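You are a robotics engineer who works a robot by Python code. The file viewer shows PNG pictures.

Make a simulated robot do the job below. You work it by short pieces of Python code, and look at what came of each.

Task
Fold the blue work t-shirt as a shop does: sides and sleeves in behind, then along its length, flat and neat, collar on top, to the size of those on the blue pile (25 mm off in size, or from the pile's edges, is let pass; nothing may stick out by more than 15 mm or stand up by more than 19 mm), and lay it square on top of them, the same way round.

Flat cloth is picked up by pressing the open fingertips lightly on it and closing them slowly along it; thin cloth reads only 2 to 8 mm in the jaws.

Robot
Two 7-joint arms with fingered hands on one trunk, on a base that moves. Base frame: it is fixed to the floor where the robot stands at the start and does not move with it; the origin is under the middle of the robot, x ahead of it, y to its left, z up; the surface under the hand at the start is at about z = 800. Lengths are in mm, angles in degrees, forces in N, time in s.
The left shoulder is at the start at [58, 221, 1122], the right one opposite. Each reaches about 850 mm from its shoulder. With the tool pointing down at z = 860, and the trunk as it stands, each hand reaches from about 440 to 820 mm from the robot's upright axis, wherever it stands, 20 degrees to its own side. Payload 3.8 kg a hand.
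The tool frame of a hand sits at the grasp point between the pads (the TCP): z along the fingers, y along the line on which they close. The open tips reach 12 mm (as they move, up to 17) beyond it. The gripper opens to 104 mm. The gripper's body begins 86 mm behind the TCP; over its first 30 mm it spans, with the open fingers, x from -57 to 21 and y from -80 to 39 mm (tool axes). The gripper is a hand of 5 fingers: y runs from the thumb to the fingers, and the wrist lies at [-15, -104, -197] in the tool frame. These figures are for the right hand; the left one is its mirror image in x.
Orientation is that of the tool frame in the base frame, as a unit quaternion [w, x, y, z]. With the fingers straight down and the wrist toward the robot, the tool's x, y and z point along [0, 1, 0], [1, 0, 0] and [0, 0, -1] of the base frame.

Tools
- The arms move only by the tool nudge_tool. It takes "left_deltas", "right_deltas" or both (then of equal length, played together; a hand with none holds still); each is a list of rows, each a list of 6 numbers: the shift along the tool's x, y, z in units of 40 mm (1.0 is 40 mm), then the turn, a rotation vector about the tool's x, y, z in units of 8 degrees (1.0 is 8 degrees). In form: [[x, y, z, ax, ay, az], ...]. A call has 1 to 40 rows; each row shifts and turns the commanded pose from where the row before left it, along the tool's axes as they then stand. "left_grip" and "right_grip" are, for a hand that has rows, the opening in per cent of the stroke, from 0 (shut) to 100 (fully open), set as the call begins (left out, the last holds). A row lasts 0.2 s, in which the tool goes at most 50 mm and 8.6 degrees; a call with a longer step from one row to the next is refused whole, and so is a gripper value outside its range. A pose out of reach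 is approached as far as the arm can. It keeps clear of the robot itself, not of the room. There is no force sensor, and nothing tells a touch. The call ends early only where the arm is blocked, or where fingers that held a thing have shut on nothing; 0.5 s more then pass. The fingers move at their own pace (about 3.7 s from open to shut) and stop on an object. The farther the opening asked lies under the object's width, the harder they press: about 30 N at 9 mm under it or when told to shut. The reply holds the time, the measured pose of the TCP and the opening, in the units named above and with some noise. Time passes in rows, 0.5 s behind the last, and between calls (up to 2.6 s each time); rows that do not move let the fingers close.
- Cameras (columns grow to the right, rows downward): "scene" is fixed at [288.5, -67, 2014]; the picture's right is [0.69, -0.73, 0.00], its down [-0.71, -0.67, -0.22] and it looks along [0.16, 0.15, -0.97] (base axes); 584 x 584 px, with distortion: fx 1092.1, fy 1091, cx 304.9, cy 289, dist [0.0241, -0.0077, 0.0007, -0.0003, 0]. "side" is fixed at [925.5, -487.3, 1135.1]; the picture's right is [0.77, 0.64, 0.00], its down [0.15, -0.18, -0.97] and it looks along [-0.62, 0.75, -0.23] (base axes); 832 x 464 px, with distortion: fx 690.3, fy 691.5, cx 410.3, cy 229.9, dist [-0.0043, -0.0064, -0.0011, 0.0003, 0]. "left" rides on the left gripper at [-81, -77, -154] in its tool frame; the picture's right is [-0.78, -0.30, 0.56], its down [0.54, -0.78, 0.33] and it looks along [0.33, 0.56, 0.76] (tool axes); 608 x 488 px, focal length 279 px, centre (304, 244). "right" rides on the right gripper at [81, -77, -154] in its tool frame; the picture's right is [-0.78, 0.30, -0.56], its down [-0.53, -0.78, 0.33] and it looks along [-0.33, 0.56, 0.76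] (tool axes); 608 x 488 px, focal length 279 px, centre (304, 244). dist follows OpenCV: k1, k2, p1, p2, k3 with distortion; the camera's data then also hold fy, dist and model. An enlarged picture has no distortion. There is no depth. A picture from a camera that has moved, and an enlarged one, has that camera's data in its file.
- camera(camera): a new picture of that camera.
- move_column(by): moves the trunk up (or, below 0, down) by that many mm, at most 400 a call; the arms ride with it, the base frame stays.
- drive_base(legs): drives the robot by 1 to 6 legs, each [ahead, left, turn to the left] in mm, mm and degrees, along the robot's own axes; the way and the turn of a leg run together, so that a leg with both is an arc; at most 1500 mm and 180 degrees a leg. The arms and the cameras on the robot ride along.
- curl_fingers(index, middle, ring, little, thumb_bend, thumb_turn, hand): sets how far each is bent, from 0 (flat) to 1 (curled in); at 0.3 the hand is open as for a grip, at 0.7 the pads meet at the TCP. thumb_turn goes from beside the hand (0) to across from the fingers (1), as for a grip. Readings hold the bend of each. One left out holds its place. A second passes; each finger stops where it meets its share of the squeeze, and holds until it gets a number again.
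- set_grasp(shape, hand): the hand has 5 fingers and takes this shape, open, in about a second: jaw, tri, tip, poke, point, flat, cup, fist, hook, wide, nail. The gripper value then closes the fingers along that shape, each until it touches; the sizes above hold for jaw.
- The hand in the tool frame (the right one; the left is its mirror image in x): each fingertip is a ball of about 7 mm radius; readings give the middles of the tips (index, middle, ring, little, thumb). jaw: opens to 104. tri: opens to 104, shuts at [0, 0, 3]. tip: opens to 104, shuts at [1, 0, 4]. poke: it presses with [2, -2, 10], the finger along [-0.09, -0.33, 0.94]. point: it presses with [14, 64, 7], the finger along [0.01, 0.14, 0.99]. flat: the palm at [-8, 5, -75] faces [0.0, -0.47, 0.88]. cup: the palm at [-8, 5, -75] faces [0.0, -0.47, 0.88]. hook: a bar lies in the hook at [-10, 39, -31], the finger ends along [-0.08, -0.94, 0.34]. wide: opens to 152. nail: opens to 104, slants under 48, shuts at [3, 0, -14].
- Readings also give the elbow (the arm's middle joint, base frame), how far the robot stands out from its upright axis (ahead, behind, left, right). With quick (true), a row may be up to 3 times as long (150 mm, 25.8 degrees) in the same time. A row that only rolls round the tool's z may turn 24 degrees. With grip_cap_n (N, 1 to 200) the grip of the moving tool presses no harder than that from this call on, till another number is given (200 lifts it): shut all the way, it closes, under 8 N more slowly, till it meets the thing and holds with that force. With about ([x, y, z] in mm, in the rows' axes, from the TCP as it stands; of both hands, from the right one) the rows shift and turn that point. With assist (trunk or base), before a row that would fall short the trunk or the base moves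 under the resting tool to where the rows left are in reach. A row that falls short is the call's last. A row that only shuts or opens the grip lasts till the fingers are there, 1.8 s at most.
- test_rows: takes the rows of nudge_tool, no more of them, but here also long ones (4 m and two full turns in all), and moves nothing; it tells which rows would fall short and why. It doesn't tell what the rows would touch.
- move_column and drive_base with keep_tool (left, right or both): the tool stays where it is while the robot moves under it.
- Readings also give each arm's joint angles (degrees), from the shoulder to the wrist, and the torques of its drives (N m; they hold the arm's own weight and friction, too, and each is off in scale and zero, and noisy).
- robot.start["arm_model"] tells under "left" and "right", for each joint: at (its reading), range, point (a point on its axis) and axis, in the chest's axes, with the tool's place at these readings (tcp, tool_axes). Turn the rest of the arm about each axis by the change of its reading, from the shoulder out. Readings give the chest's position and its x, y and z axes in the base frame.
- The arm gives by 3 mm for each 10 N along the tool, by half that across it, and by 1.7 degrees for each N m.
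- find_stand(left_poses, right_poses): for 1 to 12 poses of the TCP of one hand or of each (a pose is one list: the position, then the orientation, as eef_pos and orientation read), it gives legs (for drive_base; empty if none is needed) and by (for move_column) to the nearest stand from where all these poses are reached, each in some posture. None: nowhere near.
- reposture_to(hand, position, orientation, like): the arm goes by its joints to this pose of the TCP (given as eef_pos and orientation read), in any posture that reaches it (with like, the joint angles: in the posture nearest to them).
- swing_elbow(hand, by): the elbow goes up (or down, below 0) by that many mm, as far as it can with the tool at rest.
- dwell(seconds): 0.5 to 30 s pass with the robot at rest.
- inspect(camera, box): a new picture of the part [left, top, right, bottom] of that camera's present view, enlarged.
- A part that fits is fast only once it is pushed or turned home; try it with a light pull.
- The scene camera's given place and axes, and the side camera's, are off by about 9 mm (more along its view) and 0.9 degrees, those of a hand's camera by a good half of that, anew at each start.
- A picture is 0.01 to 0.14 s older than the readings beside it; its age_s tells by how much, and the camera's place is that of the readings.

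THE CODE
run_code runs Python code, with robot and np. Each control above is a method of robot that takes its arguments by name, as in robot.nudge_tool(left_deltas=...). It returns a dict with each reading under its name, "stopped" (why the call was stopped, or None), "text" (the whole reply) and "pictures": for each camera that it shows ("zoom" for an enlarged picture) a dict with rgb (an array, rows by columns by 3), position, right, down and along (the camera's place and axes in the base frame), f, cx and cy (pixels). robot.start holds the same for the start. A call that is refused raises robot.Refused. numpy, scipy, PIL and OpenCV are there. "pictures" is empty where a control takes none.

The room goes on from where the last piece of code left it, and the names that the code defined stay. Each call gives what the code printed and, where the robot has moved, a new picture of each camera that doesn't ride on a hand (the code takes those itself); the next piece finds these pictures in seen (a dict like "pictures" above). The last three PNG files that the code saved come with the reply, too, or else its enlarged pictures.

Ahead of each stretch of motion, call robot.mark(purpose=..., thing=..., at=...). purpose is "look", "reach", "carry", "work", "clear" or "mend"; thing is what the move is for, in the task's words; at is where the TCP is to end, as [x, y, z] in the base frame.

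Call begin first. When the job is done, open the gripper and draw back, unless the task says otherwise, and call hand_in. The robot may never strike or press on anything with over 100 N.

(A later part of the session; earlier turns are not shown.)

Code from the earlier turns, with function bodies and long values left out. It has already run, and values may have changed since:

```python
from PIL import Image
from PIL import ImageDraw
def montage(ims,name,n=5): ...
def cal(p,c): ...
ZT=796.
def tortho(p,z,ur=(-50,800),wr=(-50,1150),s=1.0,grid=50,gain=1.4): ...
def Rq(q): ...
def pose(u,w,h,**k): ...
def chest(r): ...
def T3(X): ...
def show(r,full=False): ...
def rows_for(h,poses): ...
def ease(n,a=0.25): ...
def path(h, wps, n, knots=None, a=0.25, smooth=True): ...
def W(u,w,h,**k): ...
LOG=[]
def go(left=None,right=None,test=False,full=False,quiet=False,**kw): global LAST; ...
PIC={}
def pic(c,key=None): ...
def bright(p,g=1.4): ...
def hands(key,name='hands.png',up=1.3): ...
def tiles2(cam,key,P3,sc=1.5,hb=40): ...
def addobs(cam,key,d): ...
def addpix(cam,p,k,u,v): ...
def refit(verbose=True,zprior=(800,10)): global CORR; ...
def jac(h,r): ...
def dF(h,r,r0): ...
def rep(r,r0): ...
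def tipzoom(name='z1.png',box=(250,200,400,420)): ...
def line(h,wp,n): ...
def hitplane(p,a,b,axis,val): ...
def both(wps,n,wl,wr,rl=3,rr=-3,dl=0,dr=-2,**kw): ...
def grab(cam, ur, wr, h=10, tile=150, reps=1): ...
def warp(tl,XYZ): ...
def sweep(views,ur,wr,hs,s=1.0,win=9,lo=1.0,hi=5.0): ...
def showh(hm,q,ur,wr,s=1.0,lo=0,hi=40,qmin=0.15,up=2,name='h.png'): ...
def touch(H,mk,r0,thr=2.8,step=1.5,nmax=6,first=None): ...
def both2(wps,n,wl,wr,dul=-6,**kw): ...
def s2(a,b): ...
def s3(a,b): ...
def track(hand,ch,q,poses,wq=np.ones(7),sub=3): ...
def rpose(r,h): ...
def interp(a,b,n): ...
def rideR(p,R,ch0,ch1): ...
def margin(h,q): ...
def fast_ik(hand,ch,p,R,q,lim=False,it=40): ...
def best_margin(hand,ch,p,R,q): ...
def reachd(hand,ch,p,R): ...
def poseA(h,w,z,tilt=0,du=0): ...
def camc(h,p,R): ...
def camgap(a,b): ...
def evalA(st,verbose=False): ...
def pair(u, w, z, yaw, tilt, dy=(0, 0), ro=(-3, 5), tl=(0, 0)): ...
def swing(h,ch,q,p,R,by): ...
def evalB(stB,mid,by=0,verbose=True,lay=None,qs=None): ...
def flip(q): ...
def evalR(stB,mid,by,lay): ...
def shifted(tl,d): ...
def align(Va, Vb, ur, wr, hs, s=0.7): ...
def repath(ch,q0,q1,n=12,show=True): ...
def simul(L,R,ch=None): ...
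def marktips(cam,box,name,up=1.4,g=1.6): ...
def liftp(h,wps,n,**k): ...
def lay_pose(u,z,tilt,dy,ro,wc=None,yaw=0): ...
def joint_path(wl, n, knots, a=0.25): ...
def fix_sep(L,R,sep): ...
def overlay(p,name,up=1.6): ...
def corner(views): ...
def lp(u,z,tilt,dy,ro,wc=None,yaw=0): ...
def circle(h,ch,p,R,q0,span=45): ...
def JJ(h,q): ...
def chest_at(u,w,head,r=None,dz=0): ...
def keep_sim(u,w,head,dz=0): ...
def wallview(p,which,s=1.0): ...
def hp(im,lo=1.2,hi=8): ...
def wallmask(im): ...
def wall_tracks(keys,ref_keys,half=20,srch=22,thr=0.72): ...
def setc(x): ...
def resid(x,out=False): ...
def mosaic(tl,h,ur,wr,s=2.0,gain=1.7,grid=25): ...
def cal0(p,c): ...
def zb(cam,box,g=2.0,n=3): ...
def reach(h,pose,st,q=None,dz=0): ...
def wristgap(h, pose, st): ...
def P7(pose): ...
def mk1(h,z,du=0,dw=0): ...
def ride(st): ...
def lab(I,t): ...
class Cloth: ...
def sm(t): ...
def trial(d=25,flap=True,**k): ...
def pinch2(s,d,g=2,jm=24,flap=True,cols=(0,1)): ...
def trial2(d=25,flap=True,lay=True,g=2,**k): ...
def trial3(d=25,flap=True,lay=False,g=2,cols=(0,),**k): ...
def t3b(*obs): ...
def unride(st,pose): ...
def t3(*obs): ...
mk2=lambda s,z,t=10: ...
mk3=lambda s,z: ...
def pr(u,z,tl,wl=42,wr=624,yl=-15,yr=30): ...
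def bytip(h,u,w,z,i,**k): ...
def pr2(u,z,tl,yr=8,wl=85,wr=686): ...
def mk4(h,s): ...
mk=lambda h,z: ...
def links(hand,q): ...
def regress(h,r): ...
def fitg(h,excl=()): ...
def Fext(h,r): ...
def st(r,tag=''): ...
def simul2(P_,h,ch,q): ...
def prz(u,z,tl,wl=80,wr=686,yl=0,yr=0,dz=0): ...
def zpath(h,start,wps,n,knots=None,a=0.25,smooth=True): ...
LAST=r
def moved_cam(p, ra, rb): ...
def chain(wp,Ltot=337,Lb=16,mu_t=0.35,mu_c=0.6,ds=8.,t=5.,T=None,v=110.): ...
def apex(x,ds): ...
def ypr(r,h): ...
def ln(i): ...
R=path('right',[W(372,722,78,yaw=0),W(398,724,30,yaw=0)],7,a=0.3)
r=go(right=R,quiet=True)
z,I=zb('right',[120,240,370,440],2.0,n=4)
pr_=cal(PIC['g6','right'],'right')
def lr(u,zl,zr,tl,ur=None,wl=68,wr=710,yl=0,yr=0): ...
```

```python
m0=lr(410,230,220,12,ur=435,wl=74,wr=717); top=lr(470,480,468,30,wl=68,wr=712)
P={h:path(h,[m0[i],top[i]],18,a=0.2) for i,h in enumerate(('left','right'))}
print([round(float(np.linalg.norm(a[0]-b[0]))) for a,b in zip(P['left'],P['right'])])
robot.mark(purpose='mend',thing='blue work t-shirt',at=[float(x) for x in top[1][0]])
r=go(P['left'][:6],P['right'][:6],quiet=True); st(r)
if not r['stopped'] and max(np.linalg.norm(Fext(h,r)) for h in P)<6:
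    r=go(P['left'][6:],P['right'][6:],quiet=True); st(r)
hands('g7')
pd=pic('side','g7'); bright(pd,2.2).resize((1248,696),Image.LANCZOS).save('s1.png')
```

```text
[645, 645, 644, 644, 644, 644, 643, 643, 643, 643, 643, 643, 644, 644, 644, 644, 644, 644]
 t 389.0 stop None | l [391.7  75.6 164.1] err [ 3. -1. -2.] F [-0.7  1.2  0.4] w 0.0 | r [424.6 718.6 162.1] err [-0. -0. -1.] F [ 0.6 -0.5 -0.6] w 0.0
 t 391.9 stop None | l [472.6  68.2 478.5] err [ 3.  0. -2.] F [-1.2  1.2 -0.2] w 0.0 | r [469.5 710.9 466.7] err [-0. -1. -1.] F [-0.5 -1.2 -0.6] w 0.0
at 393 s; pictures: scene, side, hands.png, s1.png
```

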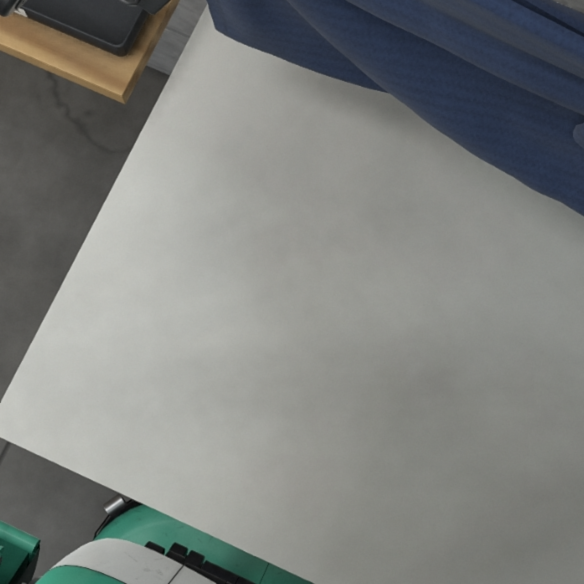

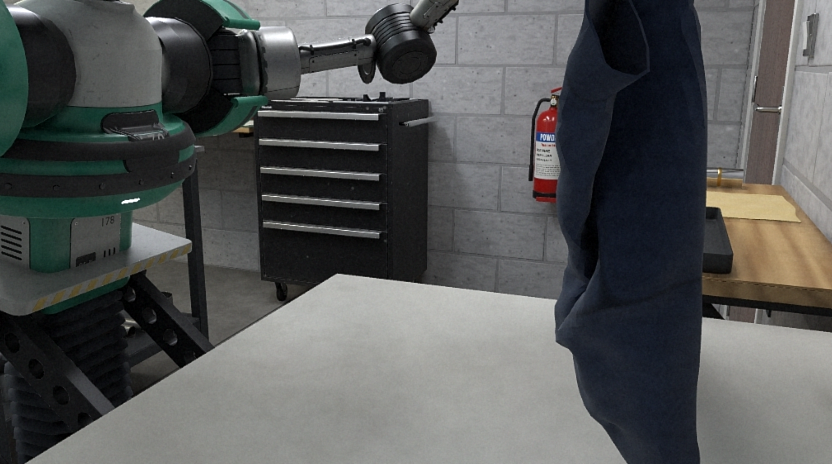

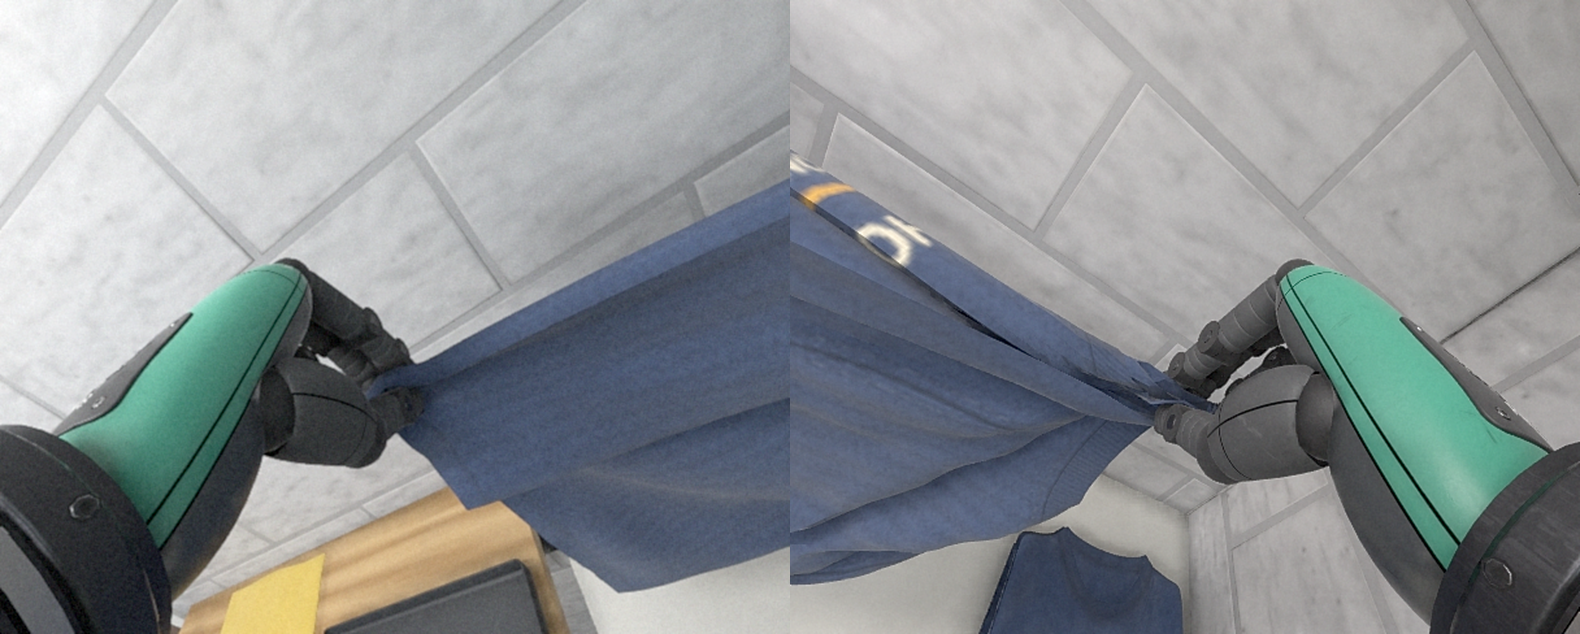

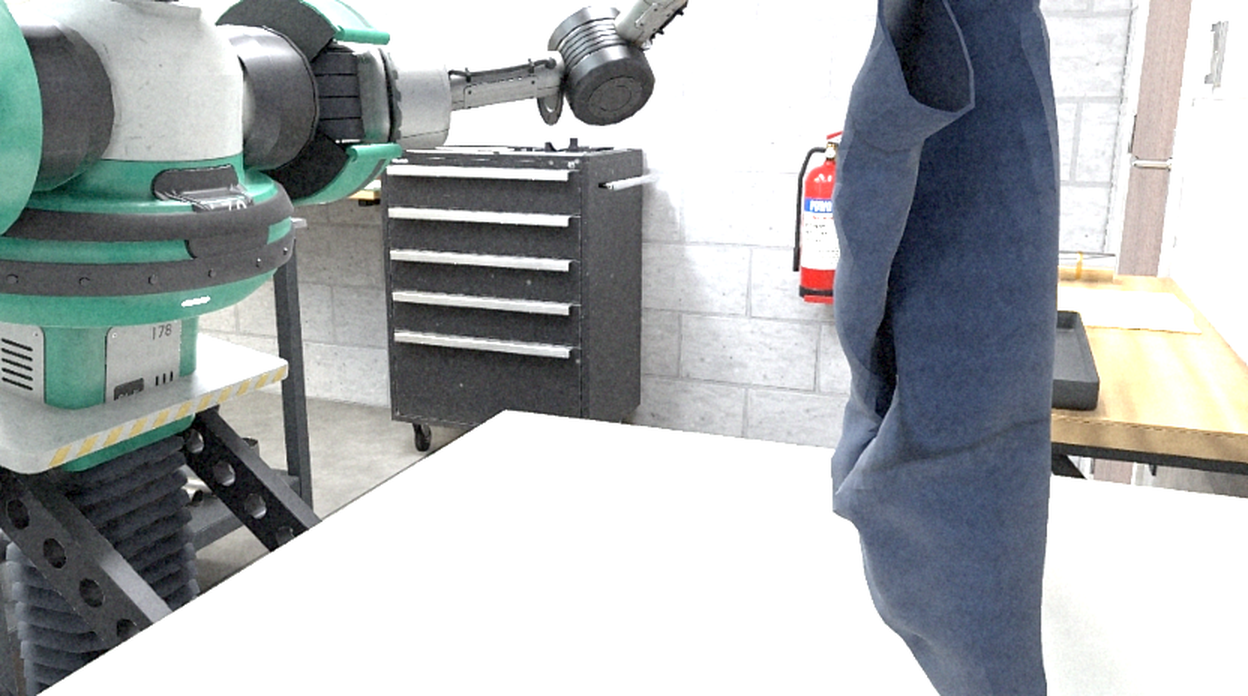

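```python
z,I=zb('side',[480,0,780,240],2.8,n=4); I.resize((1216,976),Image.LANCZOS).save('z1.png')
z,I=zb('side',[480,224,780,464],2.8,n=4); I.resize((1216,976),Image.LANCZOS).save('z2.png')
z,I=zb('right',[0,200,360,488],2.0,n=4); I.resize((1216,976),Image.LANCZOS).save('z3.png')
```

```text
at 393 s; pictures: z1.png, z2.png, z3.png
```

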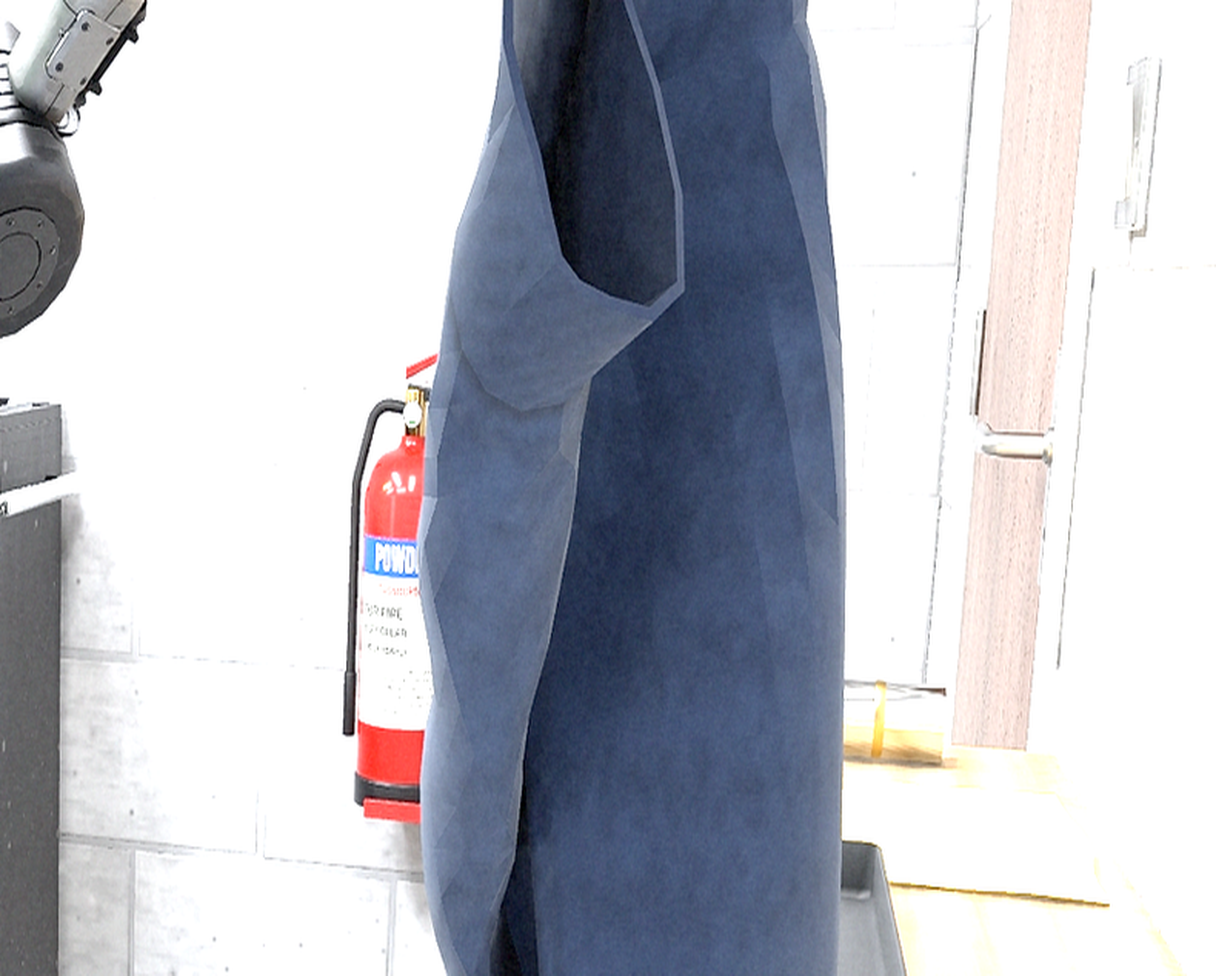

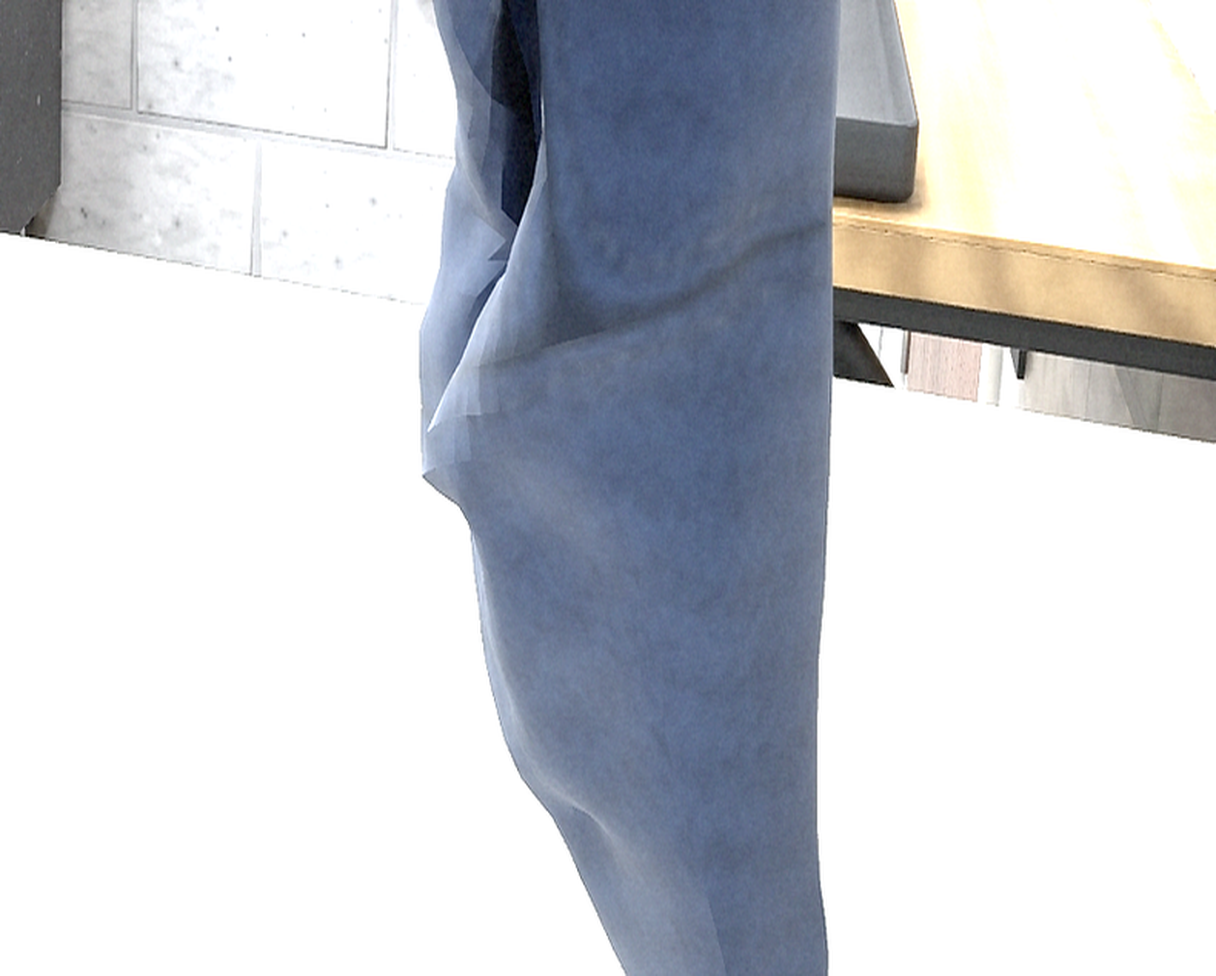

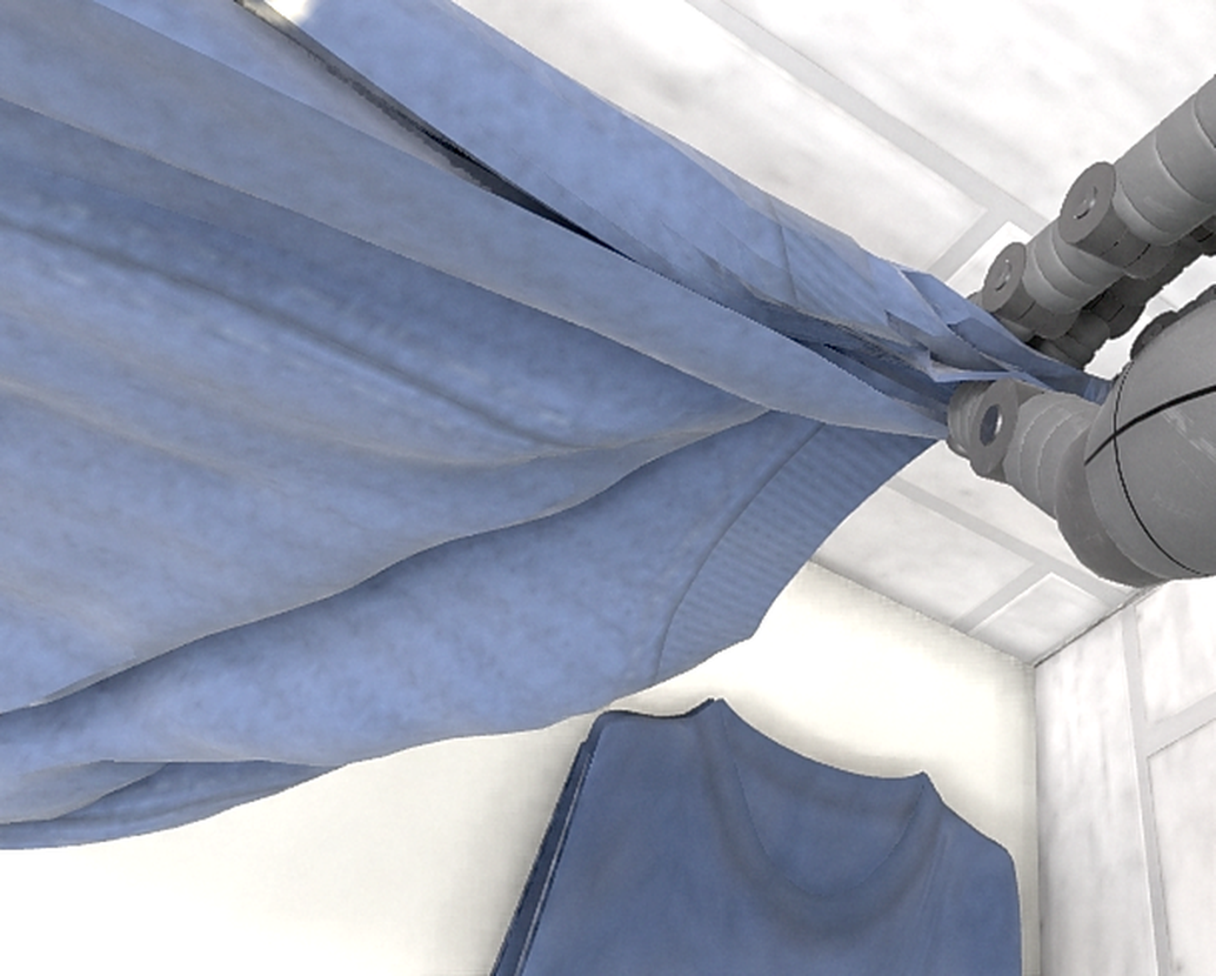

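```python
top=lr(470,480,468,30,wl=60,wr=724)
r=go(line('left',top[0],3),line('right',top[1],3),quiet=True); st(r); print(r['right_fingertips'],r['left_fingertips'])
hands('g8')
pd=pic('side','g8'); ps=pic('scene','g8')
montage([bright(PIC['g7','side'],2.6).crop((500,0,780,464)).resize((560,928),Image.LANCZOS),bright(pd,2.6).crop((500,0,780,464)).resize((560,928),Image.LANCZOS)],'s1.png',2)
```

```text
t 394.4 stop None | l [472.6  60.5 478.8] err [ 3.  0. -1.] F [-0.4  4.  -0. ] w 0.0 | r [470.  722.6 467.4] err [ 0. -1. -1.] F [ 0.9 -3.5 -0.8] w 0.0
[[6.9, 3.4, 3.7], [-10.5, 6.1, 5.0], [-28.4, 0.1, 0.1], [-42.8, 2.7, -12.6], [-0.2, -12.3, 3.2]] [[-6.4, 9.7, 4.3], [12.1, 3.9, 3.4], [27.4, -0.1, -0.7], [42.8, 1.8, -13.0], [-3.2, -6.3, 1.7]]
at 395 s; pictures: scene, side, hands.png, s1.png
```

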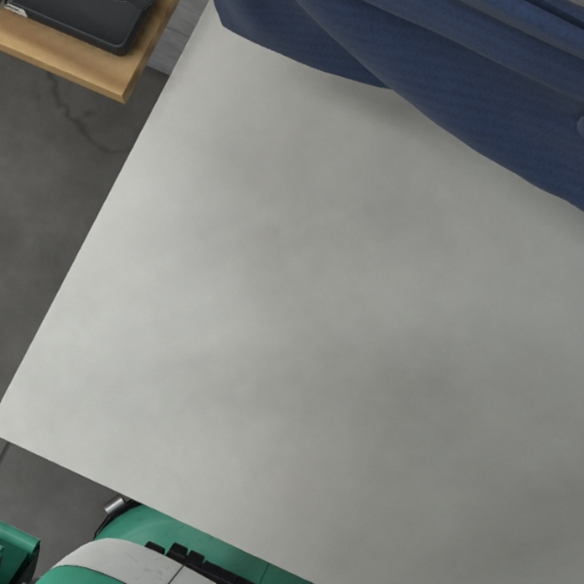

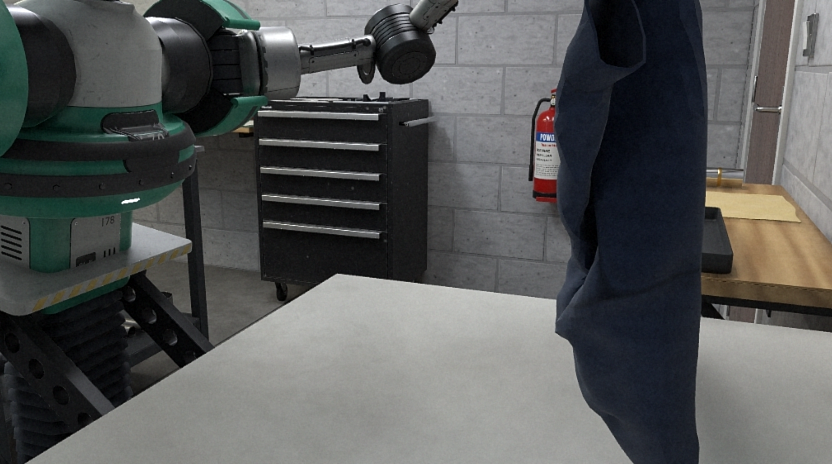

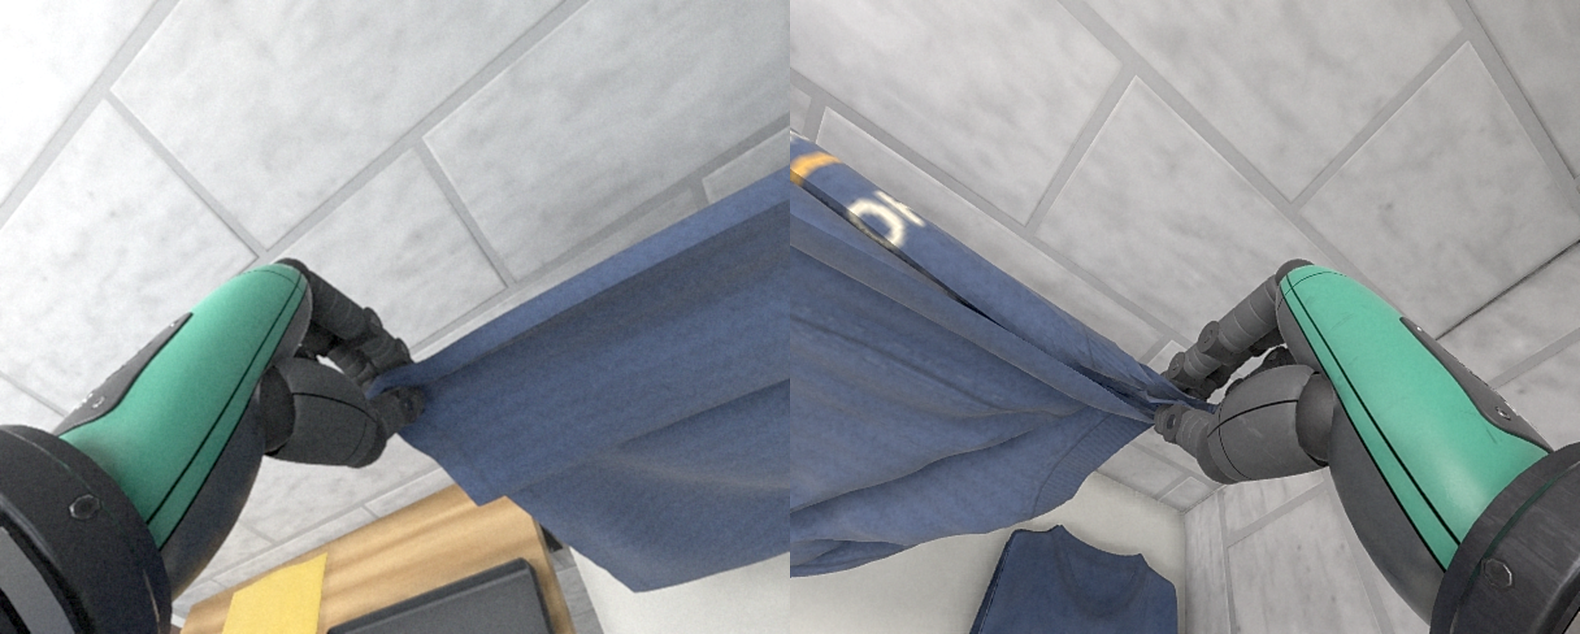

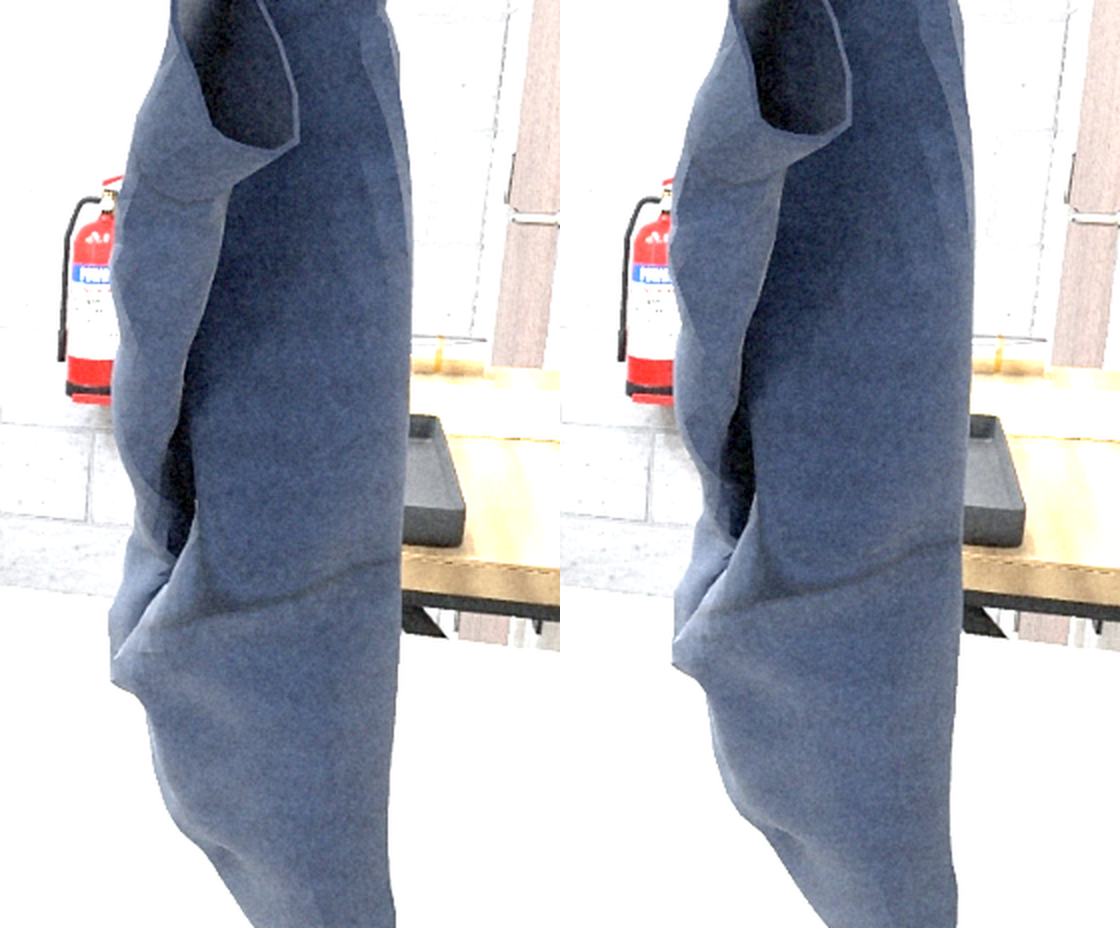

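```python
def who(k):
    p=PIC[k,'right']['position']; best=min(range(len(LOG)),key=lambda i:np.linalg.norm(np.array(LOG[i]['right_eef_pos'])+Rq(LOG[i]['right_orientation'])@np.array([81,-77,-154])-p)); return best
ks=[k[0] for k in PIC if k[1]=='right']; print([(k,who(k)) for k in ks])
sel=[k for k in ks if 80<=who(k)<=106]
ims=[]
for k in sel:
    I=bright(PIC[k,'right'],1.4); ImageDraw.Draw(I).text((5,5),f'{k} {who(k)}',fill=(255,0,0)); ims.append(I)
montage(ims,'m2.png',3)
```

```text
[('a', 30), ('b', 0), ('c', 3), ('d', 8), ('e', 9), ('f', 10), ('h', 12), ('i', 13), ('j', 14), ('k', 15), ('m', 20), ('p', 23), ('q', 24), ('s', 26), ('t', 27), ('u', 30), ('v', 31), ('x', 39), ('y', 40), ('z', 41), ('z2', 42), ('A', 41), ('c1', 135), ('c2', 137), ('c3', 139), ('z3', 43), ('c4', 140), ('c5', 141), ('c6', 142), ('c7', 52), ('c8', 54), ('c9', 55), ('c10', 45), ('c11', 56), ('c12', 57), ('c12b', 57), ('c13', 58), ('c14', 61), ('c15', 62), ('c16', 63), ('c17', 63), ('c18', 63), ('cur', 63), ('d1', 68), ('d2', 74), ('d3', 74), ('d4', 81), ('d5', 83), ('d6', 85), ('d7', 86), ('e1', 100), ('e2', 101), ('e3', 102), ('e4', 104), ('e5', 105), ('c0', 133), ('g1', 143), ('g1z', 143), ('g2z', 144), ('g2', 144), ('g3z', 145), ('g4', 147), ('g5', 152), ('g6', 153), ('g7', 155), ('g8', 156)]
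at 395 s; pictures: m2.png
```

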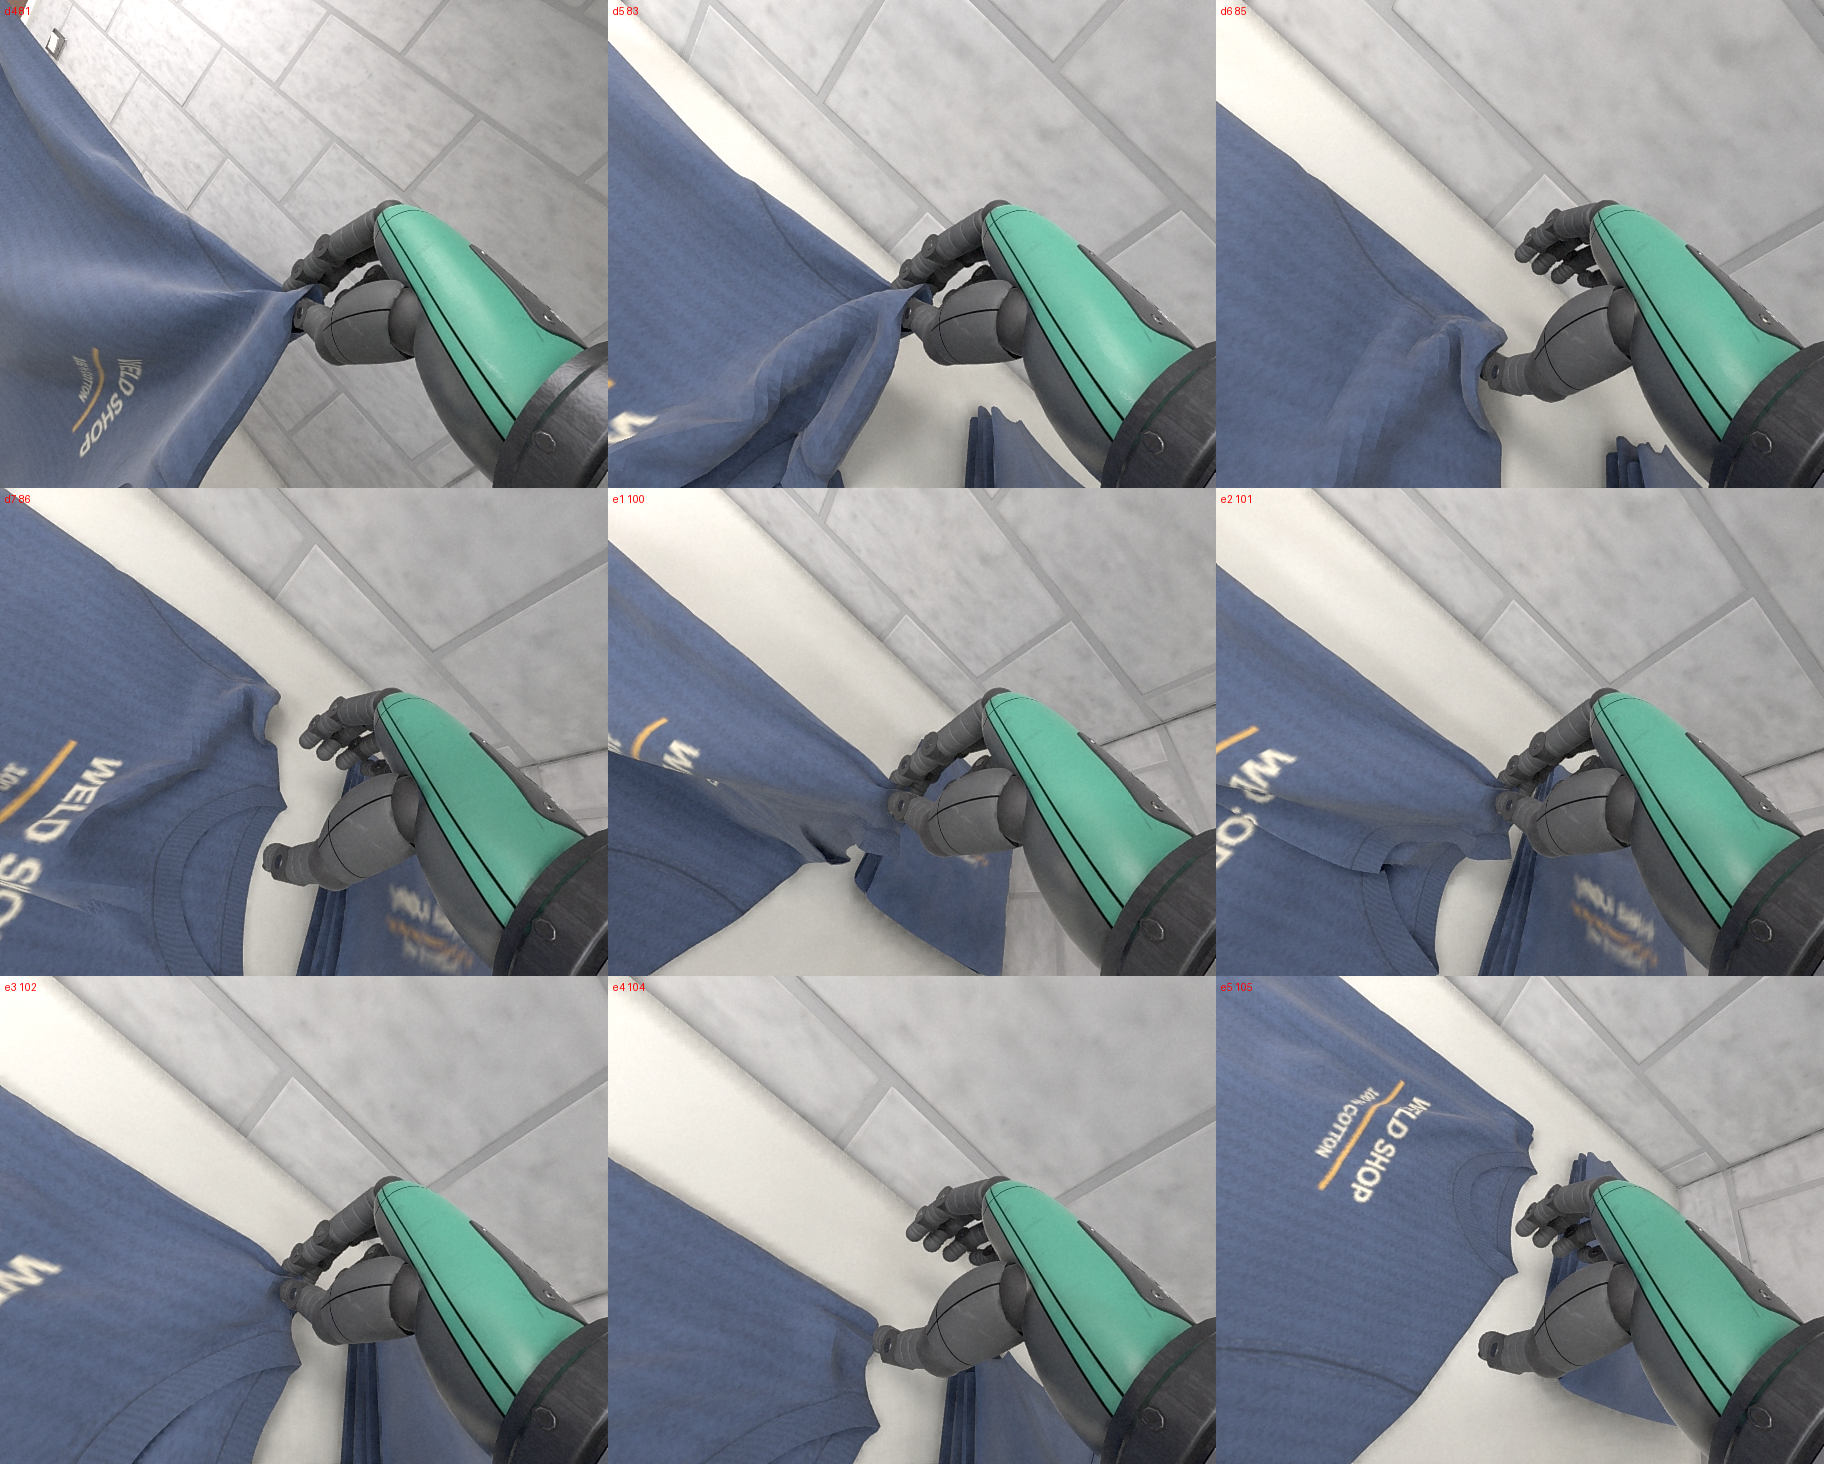

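```python
dh=220; sp=655; wl=735-np.sqrt(sp**2-dh**2)
tl=(W(470,wl,665,tilt=38,roll=-14),W(480,735,445,tilt=32,roll=8))
P={h:path(h,[tl[i]],9,a=0.3) for i,h in enumerate(('left','right'))}
print([round(float(np.linalg.norm(a[0]-b[0]))) for a,b in zip(P['left'],P['right'])])
simul(P['left'],P['right'])
print([ (T3(p+R_[:,2]*100)-T3(p)).round() for p,R_ in tl],[ (T3(p+R_[:,0]*100)-T3(p)).round() for p,R_ in tl])
```

```text
[662, 658, 654, 652, 650, 651, 652, 654, 655]
left max err 0.3 min margin 38 end q [126.  26. -43.  50.  57. -74.  17.] elbow [ 99.  13. 472.] max elbow w 13
right max err 0.2 min margin 19 end q [-20. 123.  41.  77. 112. -33.  11.] elbow [-29. 800. 470.] max elbow w 800
[array([ 60.,  24., -76.]), array([ 52., -14., -84.])] [array([ 15., -97., -19.]), array([ -7., -99.,  12.])]
at 395 s; pictures: none, as the robot has not moved
```

```python
tl=(W(470,wl-3,665,tilt=38,roll=10),W(480,735,445,tilt=32,roll=8))
P={h:path(h,[tl[i]],9,a=0.3) for i,h in enumerate(('left','right'))}
simul(P['left'],P['right'])
rt=robot.test_rows(left_deltas=rows_for('left',P['left']),right_deltas=rows_for('right',P['right'])); print(rt['text'][:60])
if 'every row is in reach' in rt['text']:
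    r=go(P['left'],P['right'],quiet=True); st(r)
    hands('g9'); pd=pic('side','g9'); ps=pic('scene','g9')
    montage([bright(PIC['g8','side'],2.6).crop((500,0,780,464)).resize((560,928),Image.LANCZOS),bright(pd,2.6).crop((500,0,780,464)).resize((560,928),Image.LANCZOS)],'s1.png',2)
```

```text
left max err 0.3 min margin 34 end q [131.  22. -54.  52.  41. -79.  18.] elbow [ 97.  38. 490.] max elbow w 38
right max err 0.2 min margin 19 end q [-20. 123.  41.  77. 112. -33.  11.] elbow [-29. 800. 470.] max elbow w 800
every row is in reach
left fingertips at the last pose, as n
 t 397.2 stop None | l [472.1 115.5 662.8] err [ 2.  0. -2.] F [-1.   3.1 -1.8] w 0.0 | r [480.3 733.3 445. ] err [ 0. -2.  0.] F [-0.9 -2.8  1. ] w 0.0
at 398 s; pictures: scene, side, hands.png, s1.png
```

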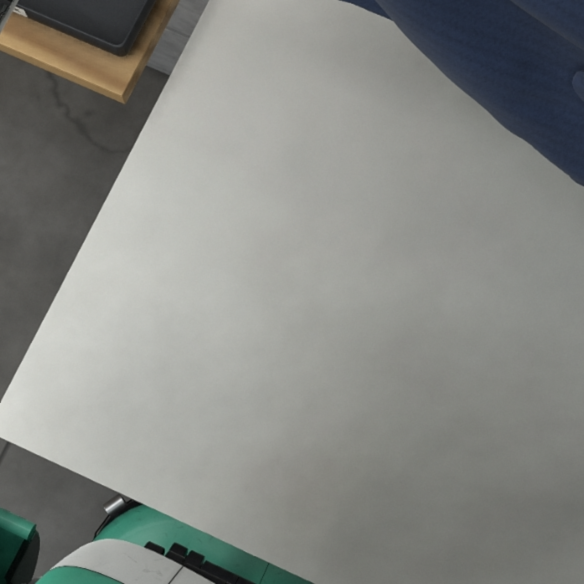

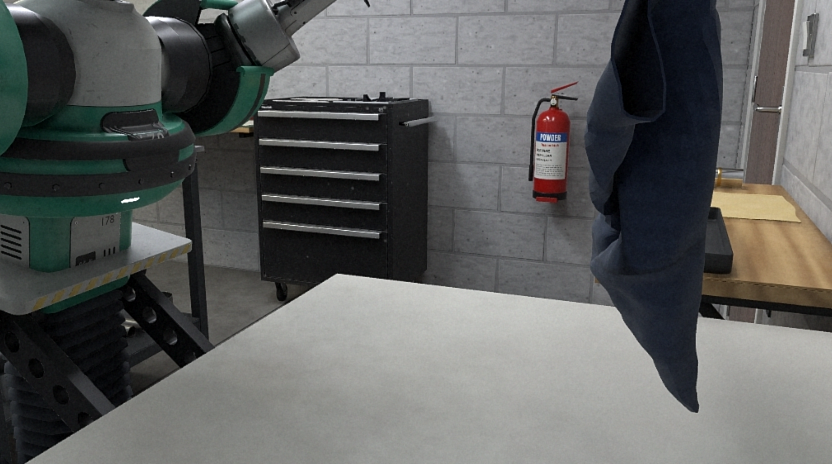

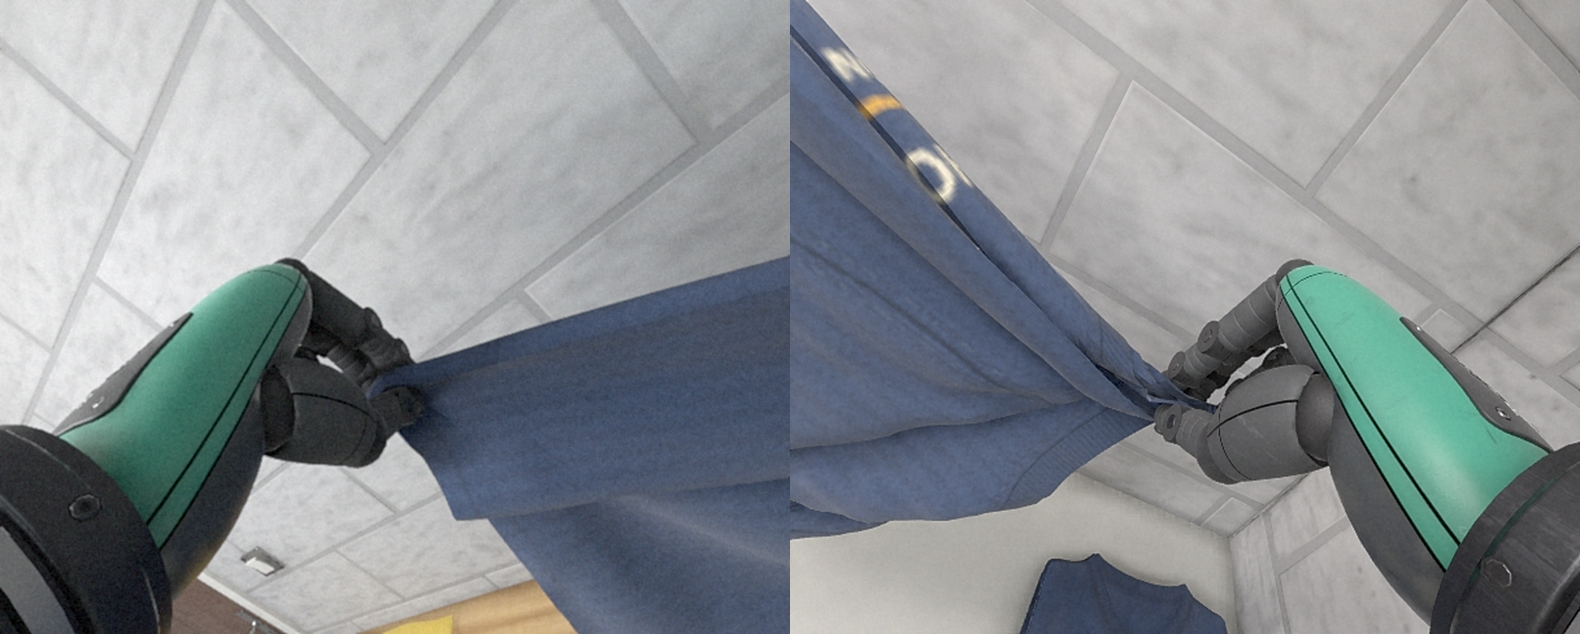

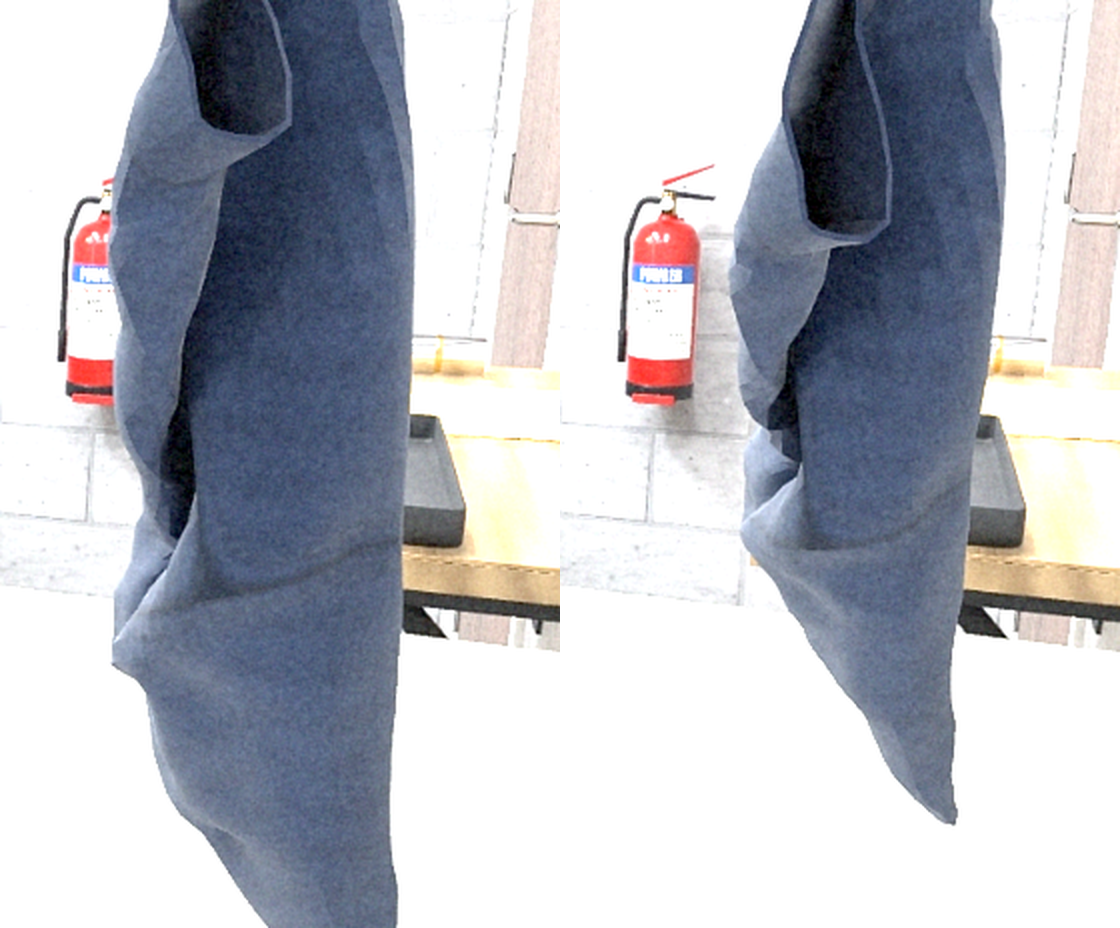

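```python
z,I=zb('side',[540,130,720,310],3.2,n=5); I.resize((1216,976),Image.LANCZOS).save('z1.png')
z,I=zb('right',[0,300,240,470],2.2,n=4); I.resize((1216,976),Image.LANCZOS).save('z3.png')
z,I=zb('left',[380,330,608,488],2.2,n=3); I.resize((1216,976),Image.LANCZOS).save('z2.png')
```

```text
at 398 s; pictures: z1.png, z3.png, z2.png
```

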